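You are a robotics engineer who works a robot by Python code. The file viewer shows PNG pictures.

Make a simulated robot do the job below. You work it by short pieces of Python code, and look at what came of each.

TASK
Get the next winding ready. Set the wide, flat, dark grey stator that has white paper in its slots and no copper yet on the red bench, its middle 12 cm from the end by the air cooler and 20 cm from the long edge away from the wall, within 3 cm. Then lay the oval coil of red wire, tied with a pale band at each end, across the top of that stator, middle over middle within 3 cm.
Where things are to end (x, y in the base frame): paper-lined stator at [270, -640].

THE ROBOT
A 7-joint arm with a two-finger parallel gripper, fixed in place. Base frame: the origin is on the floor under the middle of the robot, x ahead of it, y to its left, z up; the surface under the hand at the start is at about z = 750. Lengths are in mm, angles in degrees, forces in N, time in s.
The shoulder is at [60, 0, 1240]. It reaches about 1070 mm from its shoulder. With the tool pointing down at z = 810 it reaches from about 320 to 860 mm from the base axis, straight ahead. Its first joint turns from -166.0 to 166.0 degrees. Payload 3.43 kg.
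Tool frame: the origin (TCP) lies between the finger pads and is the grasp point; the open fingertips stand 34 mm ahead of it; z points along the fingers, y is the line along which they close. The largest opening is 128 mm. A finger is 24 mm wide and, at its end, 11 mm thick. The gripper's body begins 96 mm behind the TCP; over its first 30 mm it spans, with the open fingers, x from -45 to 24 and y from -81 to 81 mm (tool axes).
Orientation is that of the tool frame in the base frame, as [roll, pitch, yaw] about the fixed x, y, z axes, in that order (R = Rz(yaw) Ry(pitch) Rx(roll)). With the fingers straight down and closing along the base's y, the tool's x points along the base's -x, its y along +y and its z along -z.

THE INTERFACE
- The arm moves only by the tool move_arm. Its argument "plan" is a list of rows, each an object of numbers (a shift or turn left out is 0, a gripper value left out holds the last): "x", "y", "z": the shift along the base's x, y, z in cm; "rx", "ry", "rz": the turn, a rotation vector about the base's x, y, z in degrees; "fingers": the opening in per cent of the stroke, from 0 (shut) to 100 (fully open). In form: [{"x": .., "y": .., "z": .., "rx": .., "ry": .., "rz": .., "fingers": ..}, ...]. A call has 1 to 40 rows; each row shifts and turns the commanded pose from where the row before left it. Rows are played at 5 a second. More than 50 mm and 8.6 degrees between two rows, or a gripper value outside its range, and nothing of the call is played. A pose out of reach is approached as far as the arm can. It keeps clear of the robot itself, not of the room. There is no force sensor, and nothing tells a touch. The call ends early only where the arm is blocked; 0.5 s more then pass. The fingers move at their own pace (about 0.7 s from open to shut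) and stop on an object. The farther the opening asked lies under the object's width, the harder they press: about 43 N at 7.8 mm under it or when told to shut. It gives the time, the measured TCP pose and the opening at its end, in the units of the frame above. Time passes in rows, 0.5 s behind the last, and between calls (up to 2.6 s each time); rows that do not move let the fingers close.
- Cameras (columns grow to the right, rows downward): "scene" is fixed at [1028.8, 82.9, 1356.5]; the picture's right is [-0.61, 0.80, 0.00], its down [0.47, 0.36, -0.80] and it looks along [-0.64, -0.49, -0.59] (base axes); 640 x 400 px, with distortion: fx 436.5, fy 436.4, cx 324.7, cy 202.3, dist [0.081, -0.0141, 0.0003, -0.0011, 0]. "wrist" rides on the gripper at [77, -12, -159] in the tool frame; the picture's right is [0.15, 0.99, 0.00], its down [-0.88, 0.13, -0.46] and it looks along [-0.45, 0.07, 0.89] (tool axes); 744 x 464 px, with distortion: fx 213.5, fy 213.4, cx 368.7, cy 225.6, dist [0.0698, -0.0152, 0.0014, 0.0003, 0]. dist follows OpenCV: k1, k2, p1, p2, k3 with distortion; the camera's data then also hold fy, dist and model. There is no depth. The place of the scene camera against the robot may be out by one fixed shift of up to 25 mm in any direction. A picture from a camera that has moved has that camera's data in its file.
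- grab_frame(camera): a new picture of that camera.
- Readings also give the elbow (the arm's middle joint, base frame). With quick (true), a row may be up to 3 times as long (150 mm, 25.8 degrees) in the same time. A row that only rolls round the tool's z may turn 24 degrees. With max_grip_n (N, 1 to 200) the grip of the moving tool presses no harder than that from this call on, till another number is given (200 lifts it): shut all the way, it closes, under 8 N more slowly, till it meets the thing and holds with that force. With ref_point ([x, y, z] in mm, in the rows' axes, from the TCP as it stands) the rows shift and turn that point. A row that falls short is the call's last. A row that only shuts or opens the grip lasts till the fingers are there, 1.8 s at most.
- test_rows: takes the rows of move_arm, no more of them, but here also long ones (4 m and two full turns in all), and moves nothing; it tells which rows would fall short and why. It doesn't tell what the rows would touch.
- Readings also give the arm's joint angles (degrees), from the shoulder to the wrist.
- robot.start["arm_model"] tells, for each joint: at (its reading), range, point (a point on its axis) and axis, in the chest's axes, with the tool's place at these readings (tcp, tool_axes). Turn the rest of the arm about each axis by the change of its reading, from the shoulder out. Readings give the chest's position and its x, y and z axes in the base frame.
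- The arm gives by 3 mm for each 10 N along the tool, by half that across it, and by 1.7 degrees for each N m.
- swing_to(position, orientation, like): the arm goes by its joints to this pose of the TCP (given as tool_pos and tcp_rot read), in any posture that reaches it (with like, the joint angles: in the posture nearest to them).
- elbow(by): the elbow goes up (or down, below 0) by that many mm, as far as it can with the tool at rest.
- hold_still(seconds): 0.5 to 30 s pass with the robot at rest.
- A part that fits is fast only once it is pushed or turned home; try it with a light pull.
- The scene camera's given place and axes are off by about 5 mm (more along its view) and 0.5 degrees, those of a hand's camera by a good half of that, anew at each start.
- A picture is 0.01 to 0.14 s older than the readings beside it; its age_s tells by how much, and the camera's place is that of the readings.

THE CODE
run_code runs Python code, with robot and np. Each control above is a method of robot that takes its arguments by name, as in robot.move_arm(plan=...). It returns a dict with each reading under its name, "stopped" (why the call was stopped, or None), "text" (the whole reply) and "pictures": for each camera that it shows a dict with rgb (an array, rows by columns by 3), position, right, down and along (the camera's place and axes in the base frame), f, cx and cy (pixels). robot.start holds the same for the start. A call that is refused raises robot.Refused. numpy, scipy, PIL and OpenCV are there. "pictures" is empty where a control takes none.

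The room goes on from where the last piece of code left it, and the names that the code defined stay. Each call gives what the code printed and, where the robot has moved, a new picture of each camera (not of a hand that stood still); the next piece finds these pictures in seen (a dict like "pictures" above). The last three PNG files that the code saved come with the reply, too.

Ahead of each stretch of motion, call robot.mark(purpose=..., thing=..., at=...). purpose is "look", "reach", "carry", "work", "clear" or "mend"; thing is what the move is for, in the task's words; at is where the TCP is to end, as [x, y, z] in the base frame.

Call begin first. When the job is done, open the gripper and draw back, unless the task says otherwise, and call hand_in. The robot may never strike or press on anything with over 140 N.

Request:
begin()

```text
The code runs in /workdir/runs/start0.
time_s: 0.0
tool_pos: [272.2, -498.6, 1029.6]
tcp_rot: [-180.0, 0.0, -179.9]
opening: 128.1
joint angles: [17.2, 87.0, 81.9, 108.9, -89.8, -98.7, -125.9]
elbow: [461.9, -166.9, 1224.6]
chest position: [59.2, -0.4, 1240.9]
chest axes: [[1.0, 0.0002, 0.0001], [-0.0002, 1.0, 0.0001], [-0.0001, -0.0001, 1.0]]
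at 0 s; pictures: scene, wrist
```

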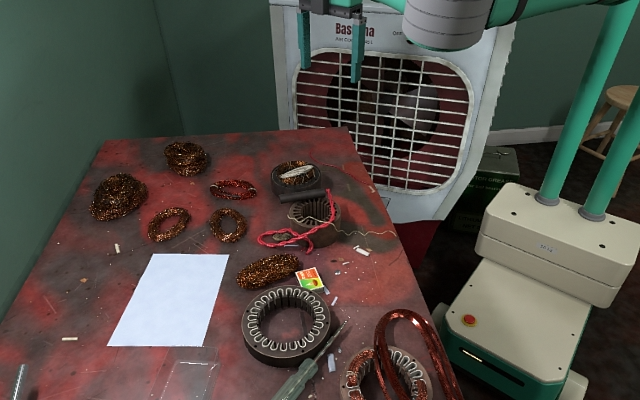

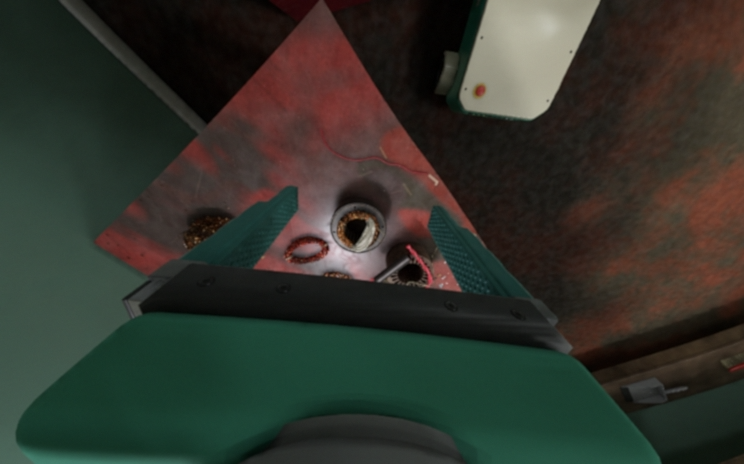

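```python
import cv2, json
from PIL import Image
s=robot.start
print(s.keys())
for k,v in s.items():
    if k not in('pictures',): print(k, v)
for c,p in s['pictures'].items():
    print(c,{k:v for k,v in p.items() if k!='rgb'})
im=s['pictures']['scene']['rgb']
Image.fromarray(im).resize((1920,1200),Image.LANCZOS).save('scene_big.png')
Image.fromarray(s['pictures']['wrist']['rgb']).resize((1860,1160),Image.LANCZOS).save('wrist_big.png')
```

```text
dict_keys(['stopped', 'text', 'time_s', 'tool_pos', 'tcp_rot', 'opening', 'joint angles', 'elbow', 'chest position', 'chest axes', 'pictures', 'arm_model'])
stopped None
text time_s: 0.0
tool_pos: [272.2, -498.6, 1029.6]
tcp_rot: [-180.0, 0.0, -179.9]
opening: 128.1
joint angles: [17.2, 87.0, 81.9, 108.9, -89.8, -98.7, -125.9]
elbow: [461.9, -166.9, 1224.6]
chest position: [59.2, -0.4, 1240.9]
chest axes: [[1.0, 0.0002, 0.0001], [-0.0002, 1.0, 0.0001], [-0.0001, -0.0001, 1.0]]
time_s 0.0
tool_pos [272.2, -498.6, 1029.6]
tcp_rot [-180.0, 0.0, -179.9]
opening 128.1
joint angles [17.2, 87.0, 81.9, 108.9, -89.8, -98.7, -125.9]
elbow [461.9, -166.9, 1224.6]
chest position [59.2, -0.4, 1240.9]
chest axes [[1.0, 0.0002, 0.0001], [-0.0002, 1.0, 0.0001], [-0.0001, -0.0001, 1.0]]
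arm_model {'at': [17.16, 87.01, 81.86, 108.92, -89.82, -98.67, -125.89], 'range': [[-164.0, 164.0], [-84.0, 124.0], [-147.0, 147.0], [2.0, 147.0], [-164.0, 164.0], [-115.0, 115.0], [-172.0, 172.0]], 'point': [[0.1, 0.1, 100.2], [0.1, 0.1, 0.2], [124.5, -38.3, -6.7], [403.2, -166.4, -16.8], [364.7, -289.0, 1.6], [213.0, -499.0, 41.1], [212.9, -499.0, -28.9]], 'axis': [[-0.0001, -0.0001, -1.0], [-0.295, -0.9555, 0.0001], [0.9542, -0.2946, -0.0523], [-0.0912, -0.1201, -0.9886], [-0.5789, -0.8013, 0.1508], [-0.8105, 0.5857, 0.0005], [-0.0004, 0.0003, -1.0]], 'slides': [False, False, False, False, False, False, False], 'tcp': [212.9, -498.9, -209.9], 'tool_axes': [[-1.0, -0.0006, 0.0004], [-0.0006, 1.0, 0.0003], [-0.0004, 0.0003, -1.0]]}
scene {'position': array([1028.8,   82.9, 1356.5]), 'right': array([-0.6051,  0.7962,  0.    ]), 'down': array([ 0.4726,  0.3591, -0.8048]), 'along': array([-0.6407, -0.487 , -0.5935]), 'f': 436.5, 'cx': 324.7, 'cy': 202.3, 'fy': 436.4, 'dist': array([ 0.081 , -0.0141,  0.0003, -0.0011,  0.    ]), 'model': 'radial', 'age_s': 0.047}
wrist {'position': array([ 196.8, -509.5, 1189.2]), 'right': array([-1.481e-01,  9.890e-01,  6.000e-04]), 'down': array([0.8807, 0.1316, 0.455 ]), 'along': array([ 0.45  ,  0.0679, -0.8905]), 'f': 213.5, 'cx': 368.7, 'cy': 225.6, 'fy': 213.4, 'dist': array([ 0.0698, -0.0152,  0.0014,  0.0003,  0.    ]), 'model': 'radial', 'age_s': 0.027}
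at 0 s; pictures: scene_big.png, wrist_big.png
```

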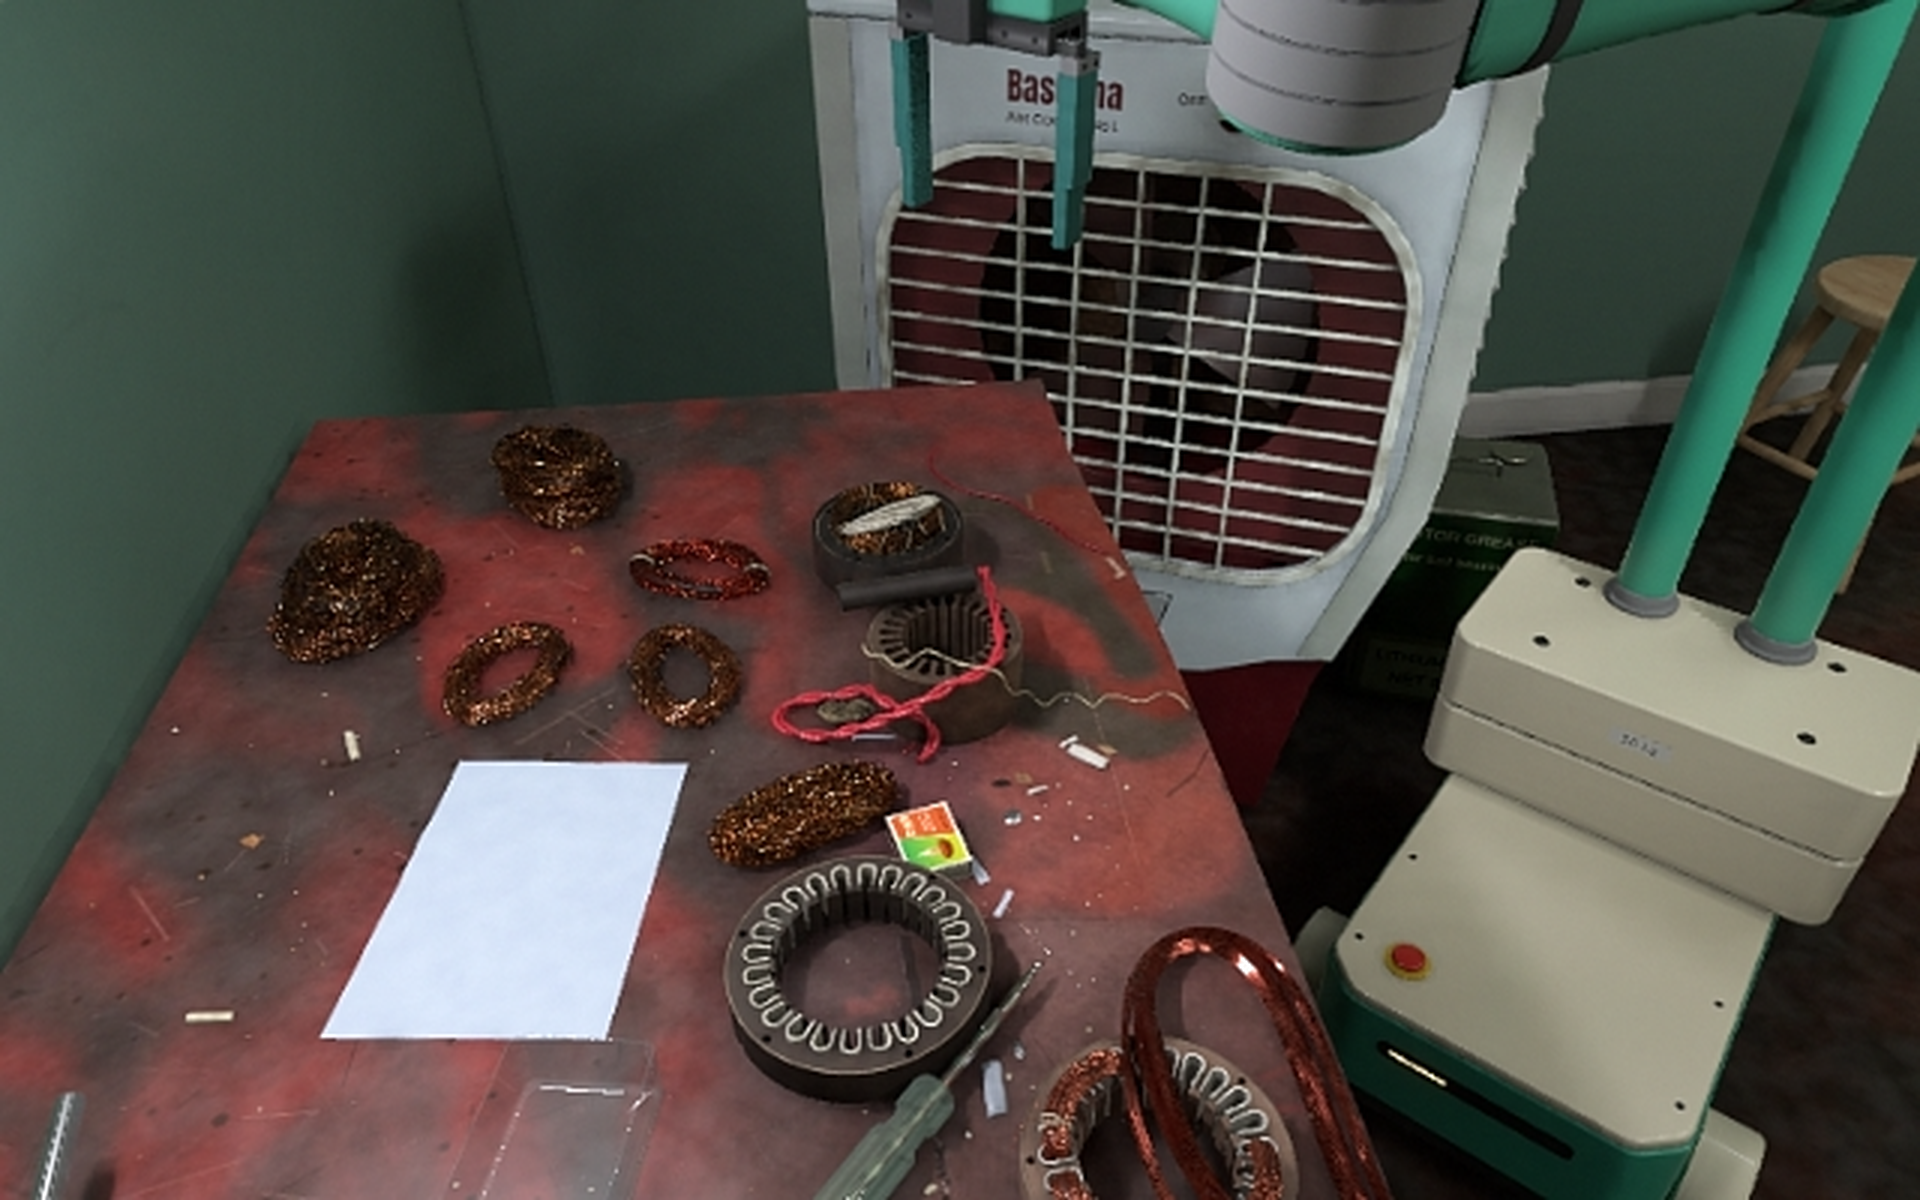

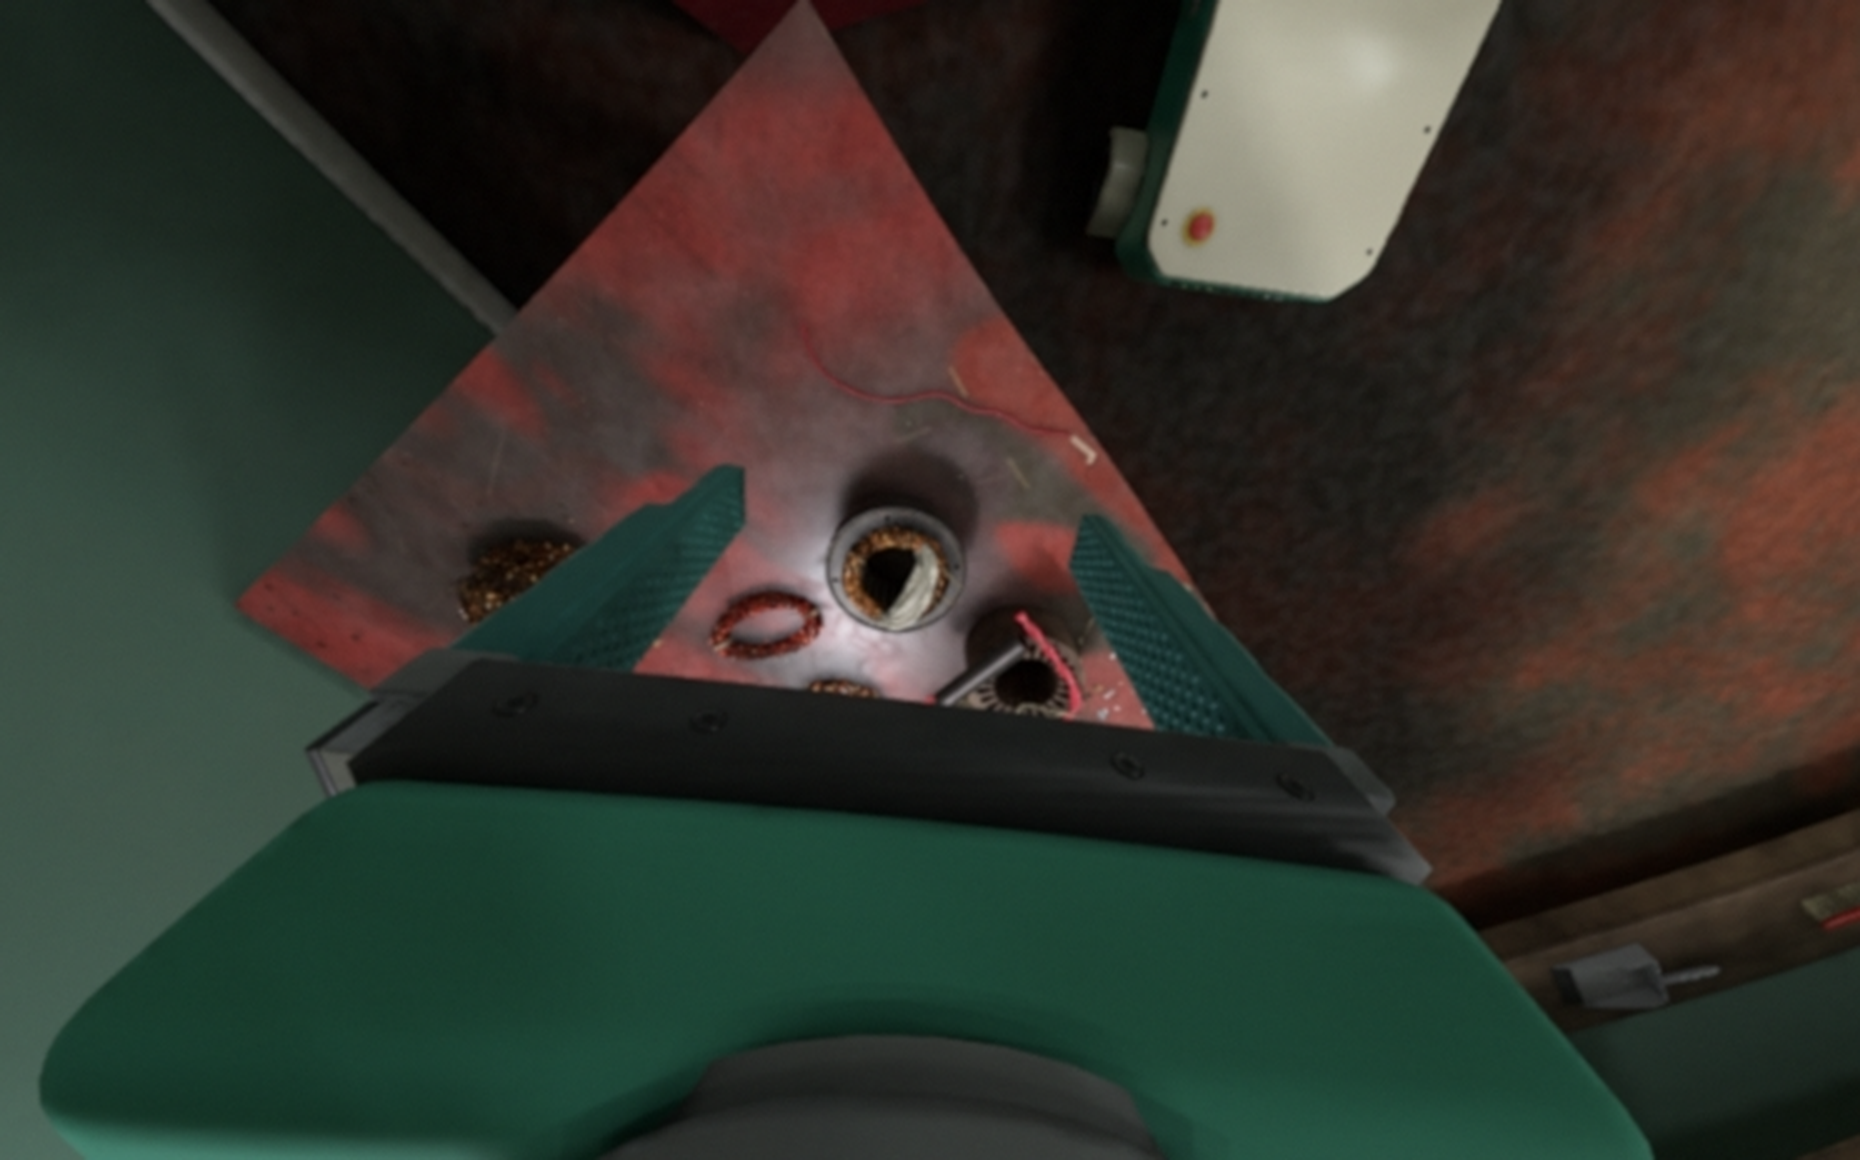

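```python
from scipy.spatial.transform import Rotation as Rot
def KD(p): return np.array([[p['f'],0,p['cx']],[0,p['fy'],p['cy']],[0,0,1.]]), np.array(p['dist'],float)
def RC(p):
    R=np.array([p['right'],p['down'],p['along']],float)
    u,_,vt=np.linalg.svd(R); return u@vt
def ray(p,u,v):
    K,D=KD(p)
    xy=cv2.undistortPointsIter(np.array([[[u,v]]],float),K,D,None,None,(3,100,1e-9))[0,0]
    d=RC(p).T@np.array([xy[0],xy[1],1]); return d/np.linalg.norm(d)
def onz(p,u,v,z):
    d=ray(p,u,v); o=np.array(p['position'],float); return o+d*(z-o[2])/d[2]
def proj(p,P):
    P=np.atleast_2d(np.array(P,float)); K,D=KD(p)
    c=(P-p['position'])@RC(p).T
    return cv2.projectPoints(c,np.zeros(3),np.zeros(3),K,D)[0][:,0]
def tri(obs):
    A=np.zeros((3,3));b=np.zeros(3)
    for p,u,v in obs:
        d=ray(p,u,v);M=np.eye(3)-np.outer(d,d);A+=M;b+=M@p['position']
    X=np.linalg.solve(A,b)
    return X,[np.round(proj(p,X)[0]-[u,v],1) for p,u,v in obs]
def ortho(p,x0,x1,y0,y1,z,s=2,grid=50,name=None):
    # picture: right = +y, down = +x
    xs=np.arange(x0,x1,1/s); ys=np.arange(y0,y1,1/s)
    X,Y=np.meshgrid(xs,ys,indexing='ij')
    P=np.stack([X.ravel(),Y.ravel(),np.full(X.size,z)],1)
    c=(P-p['position'])@RC(p).T
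    x=c[:,0]/c[:,2];y=c[:,1]/c[:,2];r2=x*x+y*y;k1,k2,p1,p2,k3=p['dist']
    f=1+k1*r2+k2*r2*r2+k3*r2**3
    u=p['f']*(x*f+2*p1*x*y+p2*(r2+2*x*x))+p['cx']; v=p['fy']*(y*f+p1*(r2+2*y*y)+2*p2*x*y)+p['cy']
    bad=(c[:,2]<=0)|(r2>4.2); u[bad]=-10; v[bad]=-10
    im=cv2.remap(p['rgb'],u.reshape(X.shape).astype('f4'),v.reshape(X.shape).astype('f4'),cv2.INTER_CUBIC)
    im=np.ascontiguousarray(im)
    if grid:
        ov=im.copy()
        for gx in range(int(np.ceil(x0/grid))*grid,int(x1),grid):
            cv2.line(ov,(0,int((gx-x0)*s)),(im.shape[1],int((gx-x0)*s)),(0,255,255),1)
        for gy in range(int(np.ceil(y0/grid))*grid,int(y1),grid):
            cv2.line(ov,(int((gy-y0)*s),0),(int((gy-y0)*s),im.shape[0]),(0,255,255),1)
        im=cv2.addWeighted(im,.75,ov,.25,0)
        for gx in range(int(np.ceil(x0/grid))*grid,int(x1),grid):
            cv2.putText(im,str(gx),(2,int((gx-x0)*s)-2),0,.45,(255,255,0),1)
        for gy in range(int(np.ceil(y0/grid))*grid,int(y1),grid):
            cv2.putText(im,str(gy),(int((gy-y0)*s)+2,12),0,.45,(255,255,0),1)
    if name: Image.fromarray(im).save(name)
    return im
def crop(p,u0,v0,u1,v1,s,name,gain=1,gam=1):
    im=p['rgb'][v0:v1,u0:u1].astype(float)
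    im=np.clip(255*(im*gain/255)**gam,0,255).astype('uint8')
    im=cv2.resize(im,None,fx=s,fy=s,interpolation=cv2.INTER_CUBIC)
    for u in range((u0+9)//10*10,u1,10):
        x=int((u-u0+.5)*s); cv2.line(im,(x,0),(x,6),(255,255,0),1); cv2.putText(im,str(u),(x-12,18),0,.38,(255,255,0),1)
    for v in range((v0+9)//10*10,v1,10):
        y=int((v-v0+.5)*s); cv2.line(im,(0,y),(6,y),(255,255,0),1); cv2.putText(im,str(v),(8,y+4),0,.38,(255,255,0),1)
    if name: Image.fromarray(im).save(name)
    return im
S0=s['pictures']['scene'];W0=s['pictures']['wrist']
def b3(u,v): return (u+.5)/3-.5,(v+.5)/3-.5
def b25(u,v): return (u+.5)/2.5-.5,(v+.5)/2.5-.5
print('corner near',tri([(S0,*b3(1042,379)),(W0,*b25(806,-4))]))
print('corner wall',tri([(S0,*b3(317,421)),(W0,*b25(235,604))]))
print('coil',tri([(S0,*b3(699,568)),(W0,*b25(767,625))]))
print('white bit',tri([(S0,*b3(1115,567)),(W0,*b25(1084,449))]))
ortho(S0,50,950,-1150,-50,750,s=1.3,name='o_scene.png')
ortho(W0,50,950,-1150,-50,750,s=1.3,name='o_wrist.png');
```

```text
corner near (array([  63.25433383, -583.18060835,  772.16222725]), [array([-4. , -0.1]), array([ 7.4, -5.4])])
corner wall (array([  530.02769848, -1050.04347994,   770.90001566]), [array([-0.3, -0.3]), array([ 0.7, -0.2])])
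coil (array([ 486.65287785, -606.26776383,  772.34179686]), [array([-1.9, -1. ]), array([ 1.9, -1.1])])
white bit (array([ 284.43402636, -355.76889526,  762.79568397]), [array([-4.3,  0.5]), array([ 5.1, -2.1])])
at 0 s; pictures: o_scene.png, o_wrist.png
```

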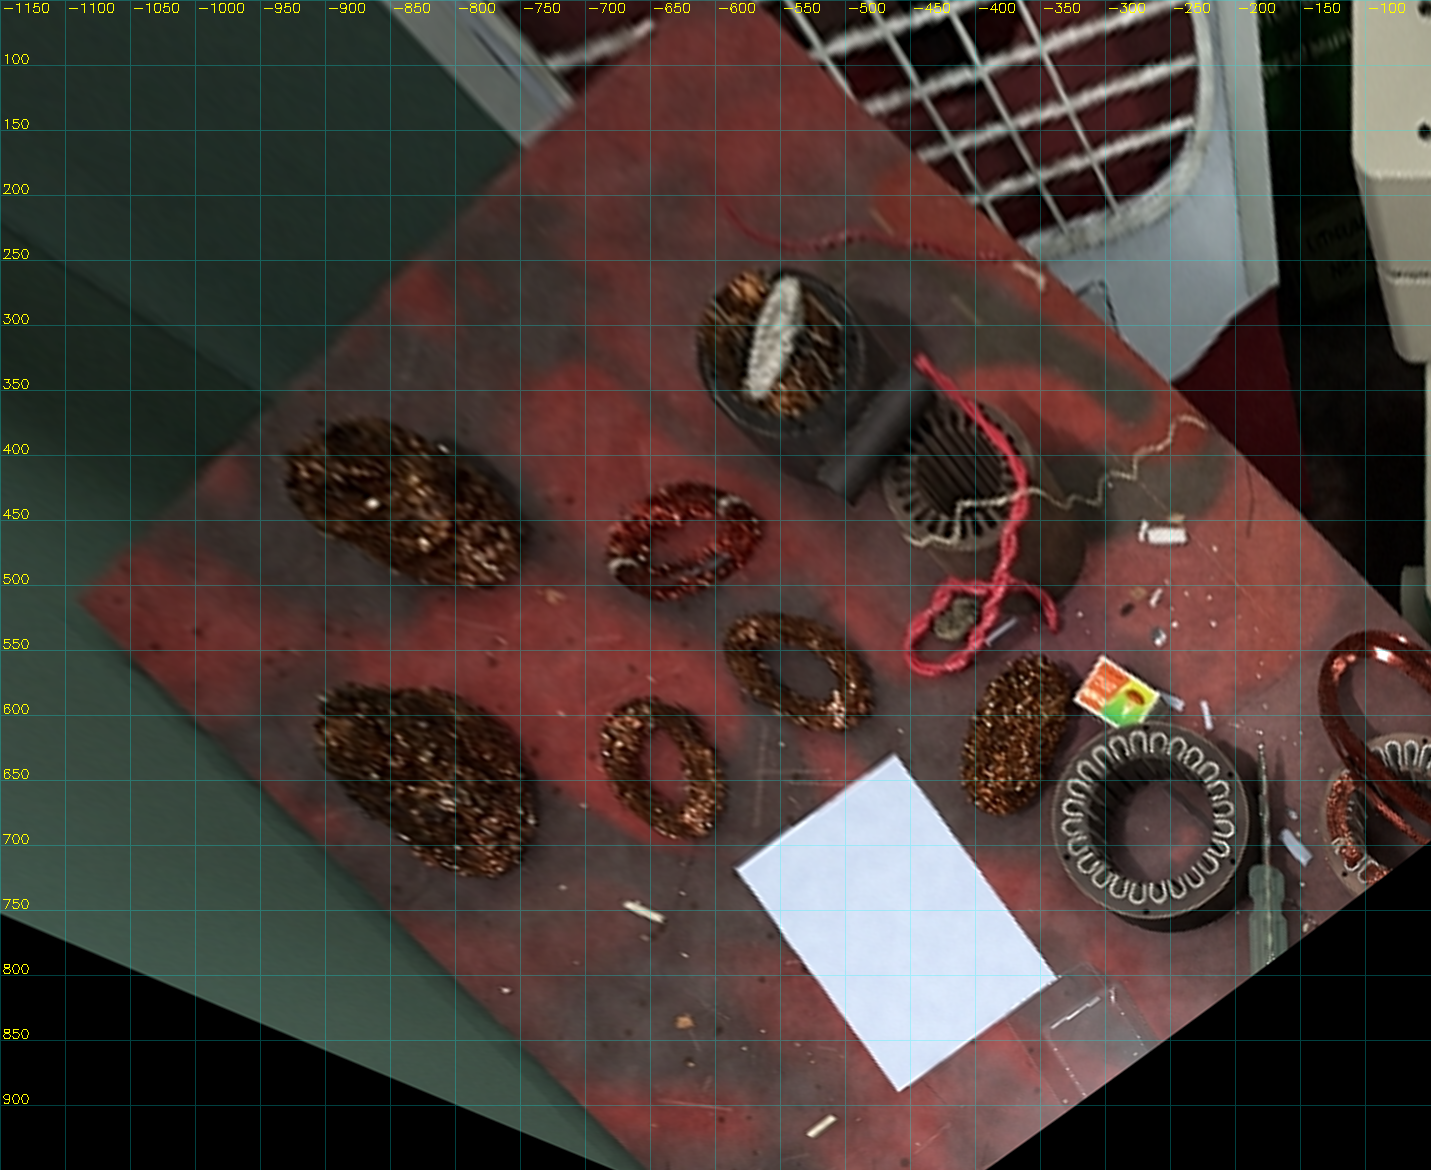

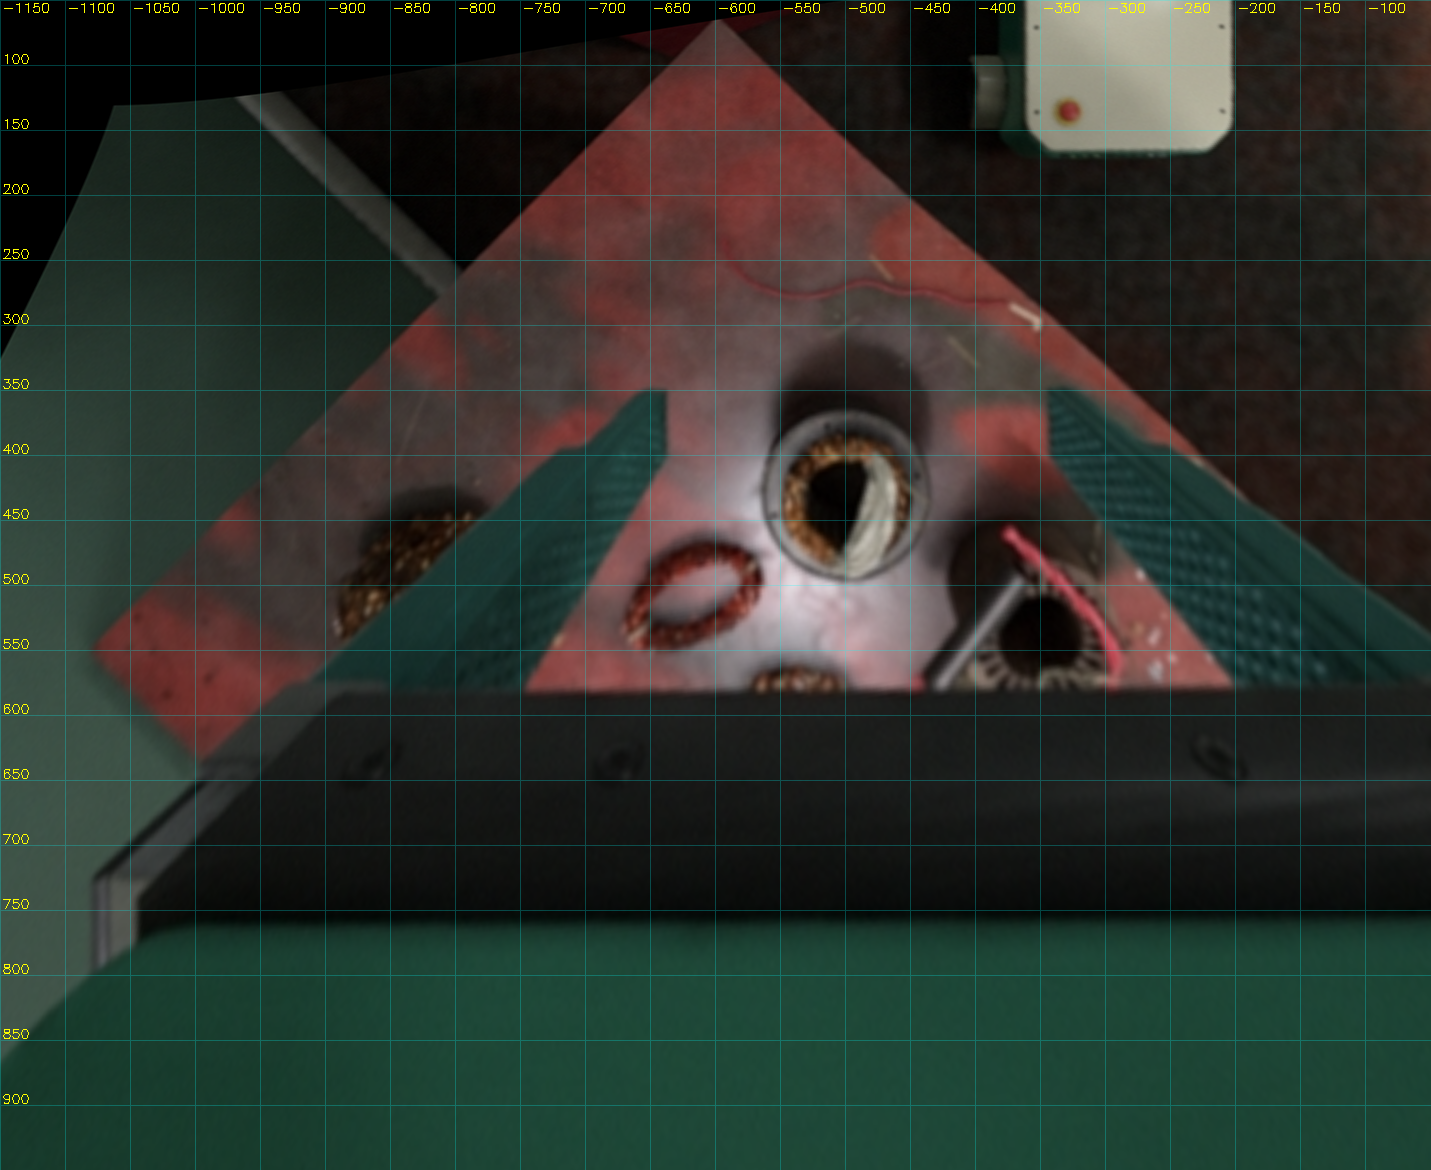

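```python
crop(S0,225,255,365,385,9,'c1.png',gain=1.3,gam=.8)
crop(S0,195,150,345,260,9,'c2.png',gain=1.3,gam=.8)
im=crop(S0,285,0,385,100,10,None,gain=1.2)
T=np.array(s['tool_pos']);Rt=Rot.from_euler('xyz',s['tcp_rot'],degrees=True).as_matrix()
for sy in(-1,1):
    for x in(-12,12):
        for y in(64,75):
            q=proj(S0,T+Rt@[x,sy*y,34])[0]; print(sy,x,y,q.round(1),proj(W0,T+Rt@[x,sy*y,34])[0].round(1))
            cv2.circle(im,(int((q[0]-285+.5)*10),int((q[1]+.5)*10)),3,(255,0,0),-1)
Image.fromarray(im).save('c3.png')
```

```text
-1 -12 64 [296.9  74.2] [301. 207.]
-1 -12 75 [293.3  73.1] [289.3 205.5]
-1 12 64 [303.6  71.2] [301.  182.9]
-1 12 75 [299.9  70.2] [288.6 181.1]
1 -12 64 [342.6  87.3] [429.2 224.3]
1 -12 75 [346.8  88.5] [439.9 225.7]
1 12 64 [349.   83.9] [436.1 202.1]
1 12 75 [353.2  85. ] [447.4 203.7]
at 0 s; pictures: c1.png, c2.png, c3.png
```

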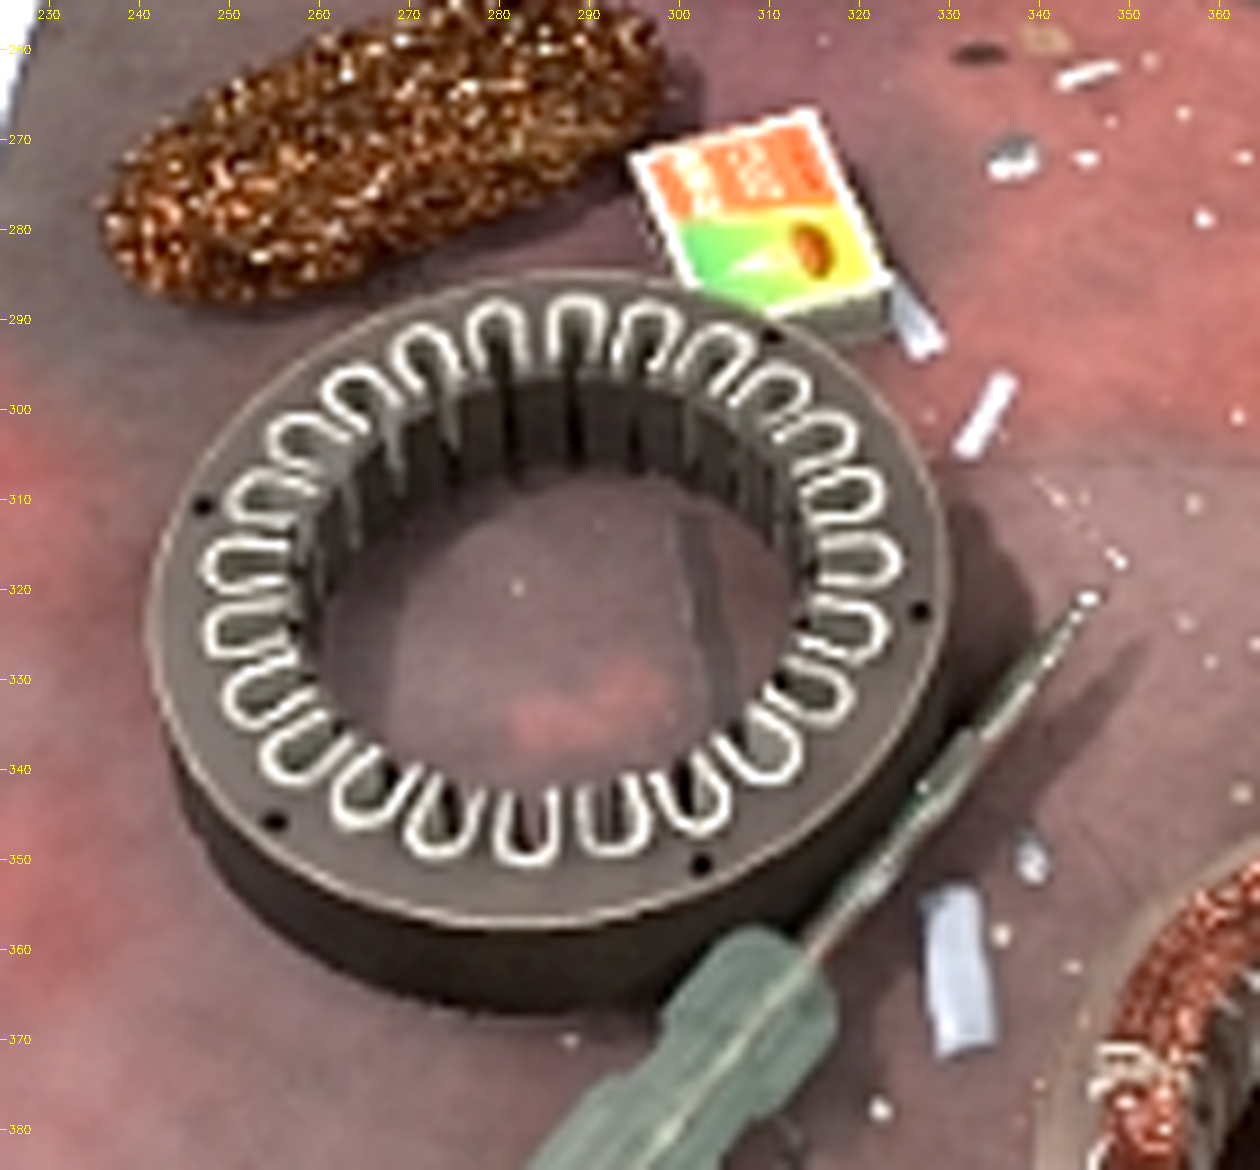

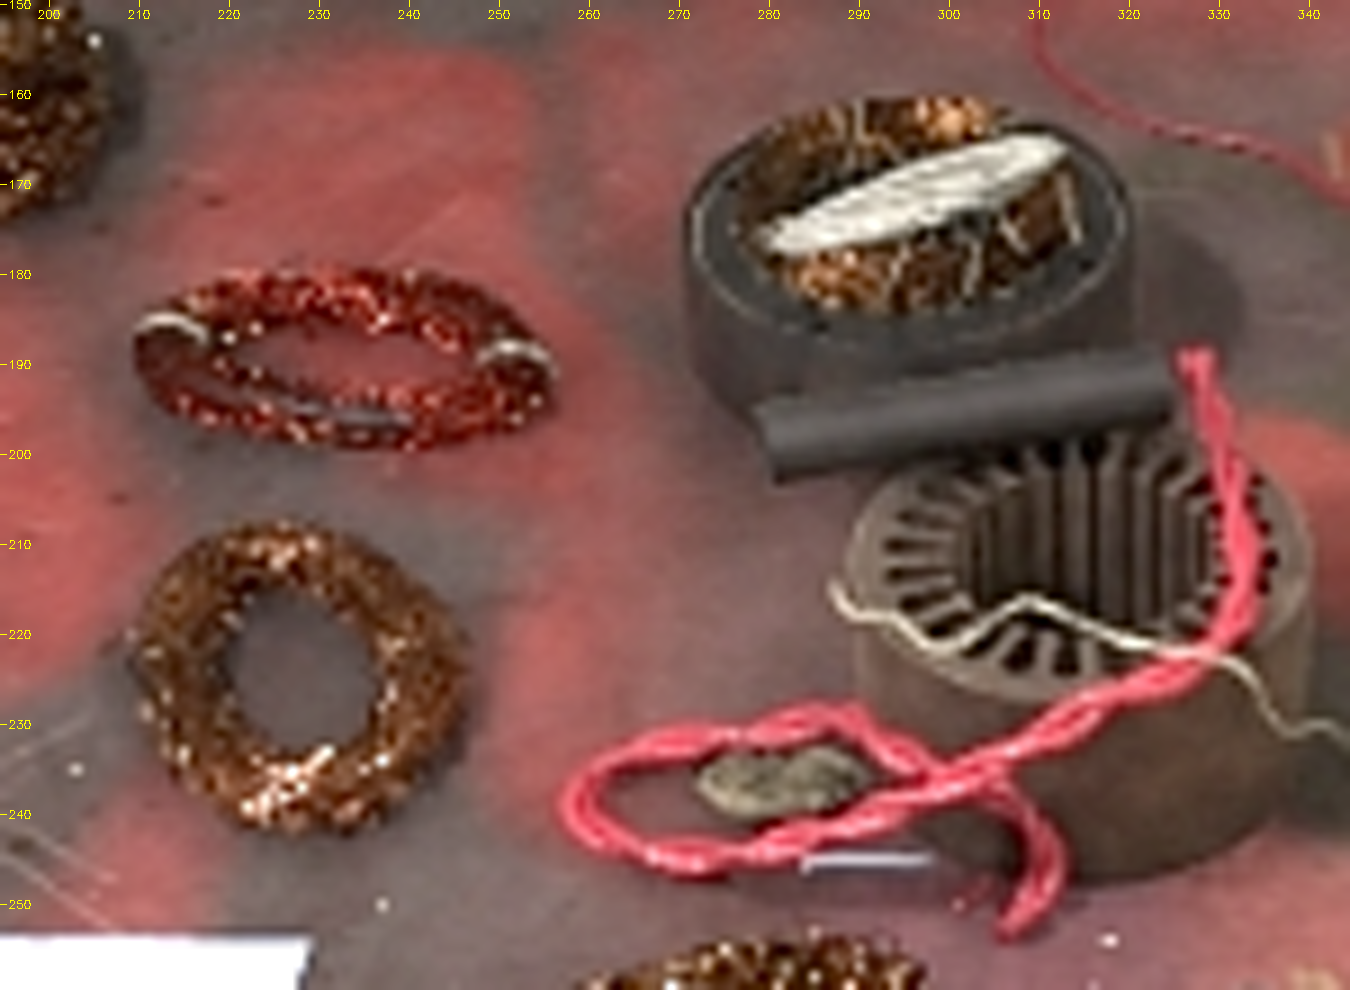

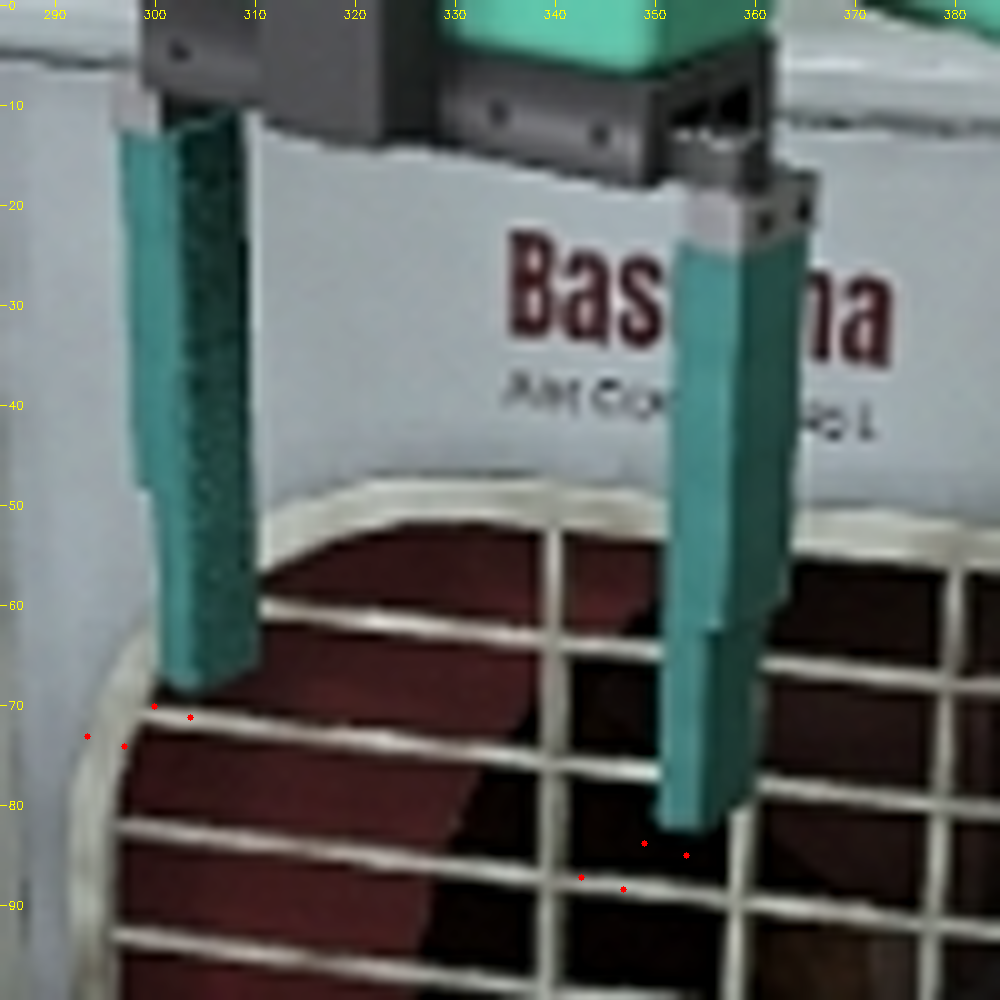

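```python
crop(W0,270,130,470,290,7,'c1.png',gain=1.5,gam=.8)
a=crop(W0,290,0,360,50,10,None,gain=1.5,gam=.8); b=crop(W0,80,215,150,265,10,None,gain=1.5,gam=.8)
c=crop(S0,310,110,380,160,10,None,gain=1.3,gam=.8); d=crop(S0,80,125,150,175,10,None,gain=1.3,gam=.8)
Image.fromarray(np.vstack([np.hstack([a,b]),np.hstack([c,d])])).save('c2.png')
crop(S0,300,140,420,290,8,'c3.png',gain=1.3,gam=.8);
```

```text
at 0 s; pictures: c1.png, c2.png, c3.png
```

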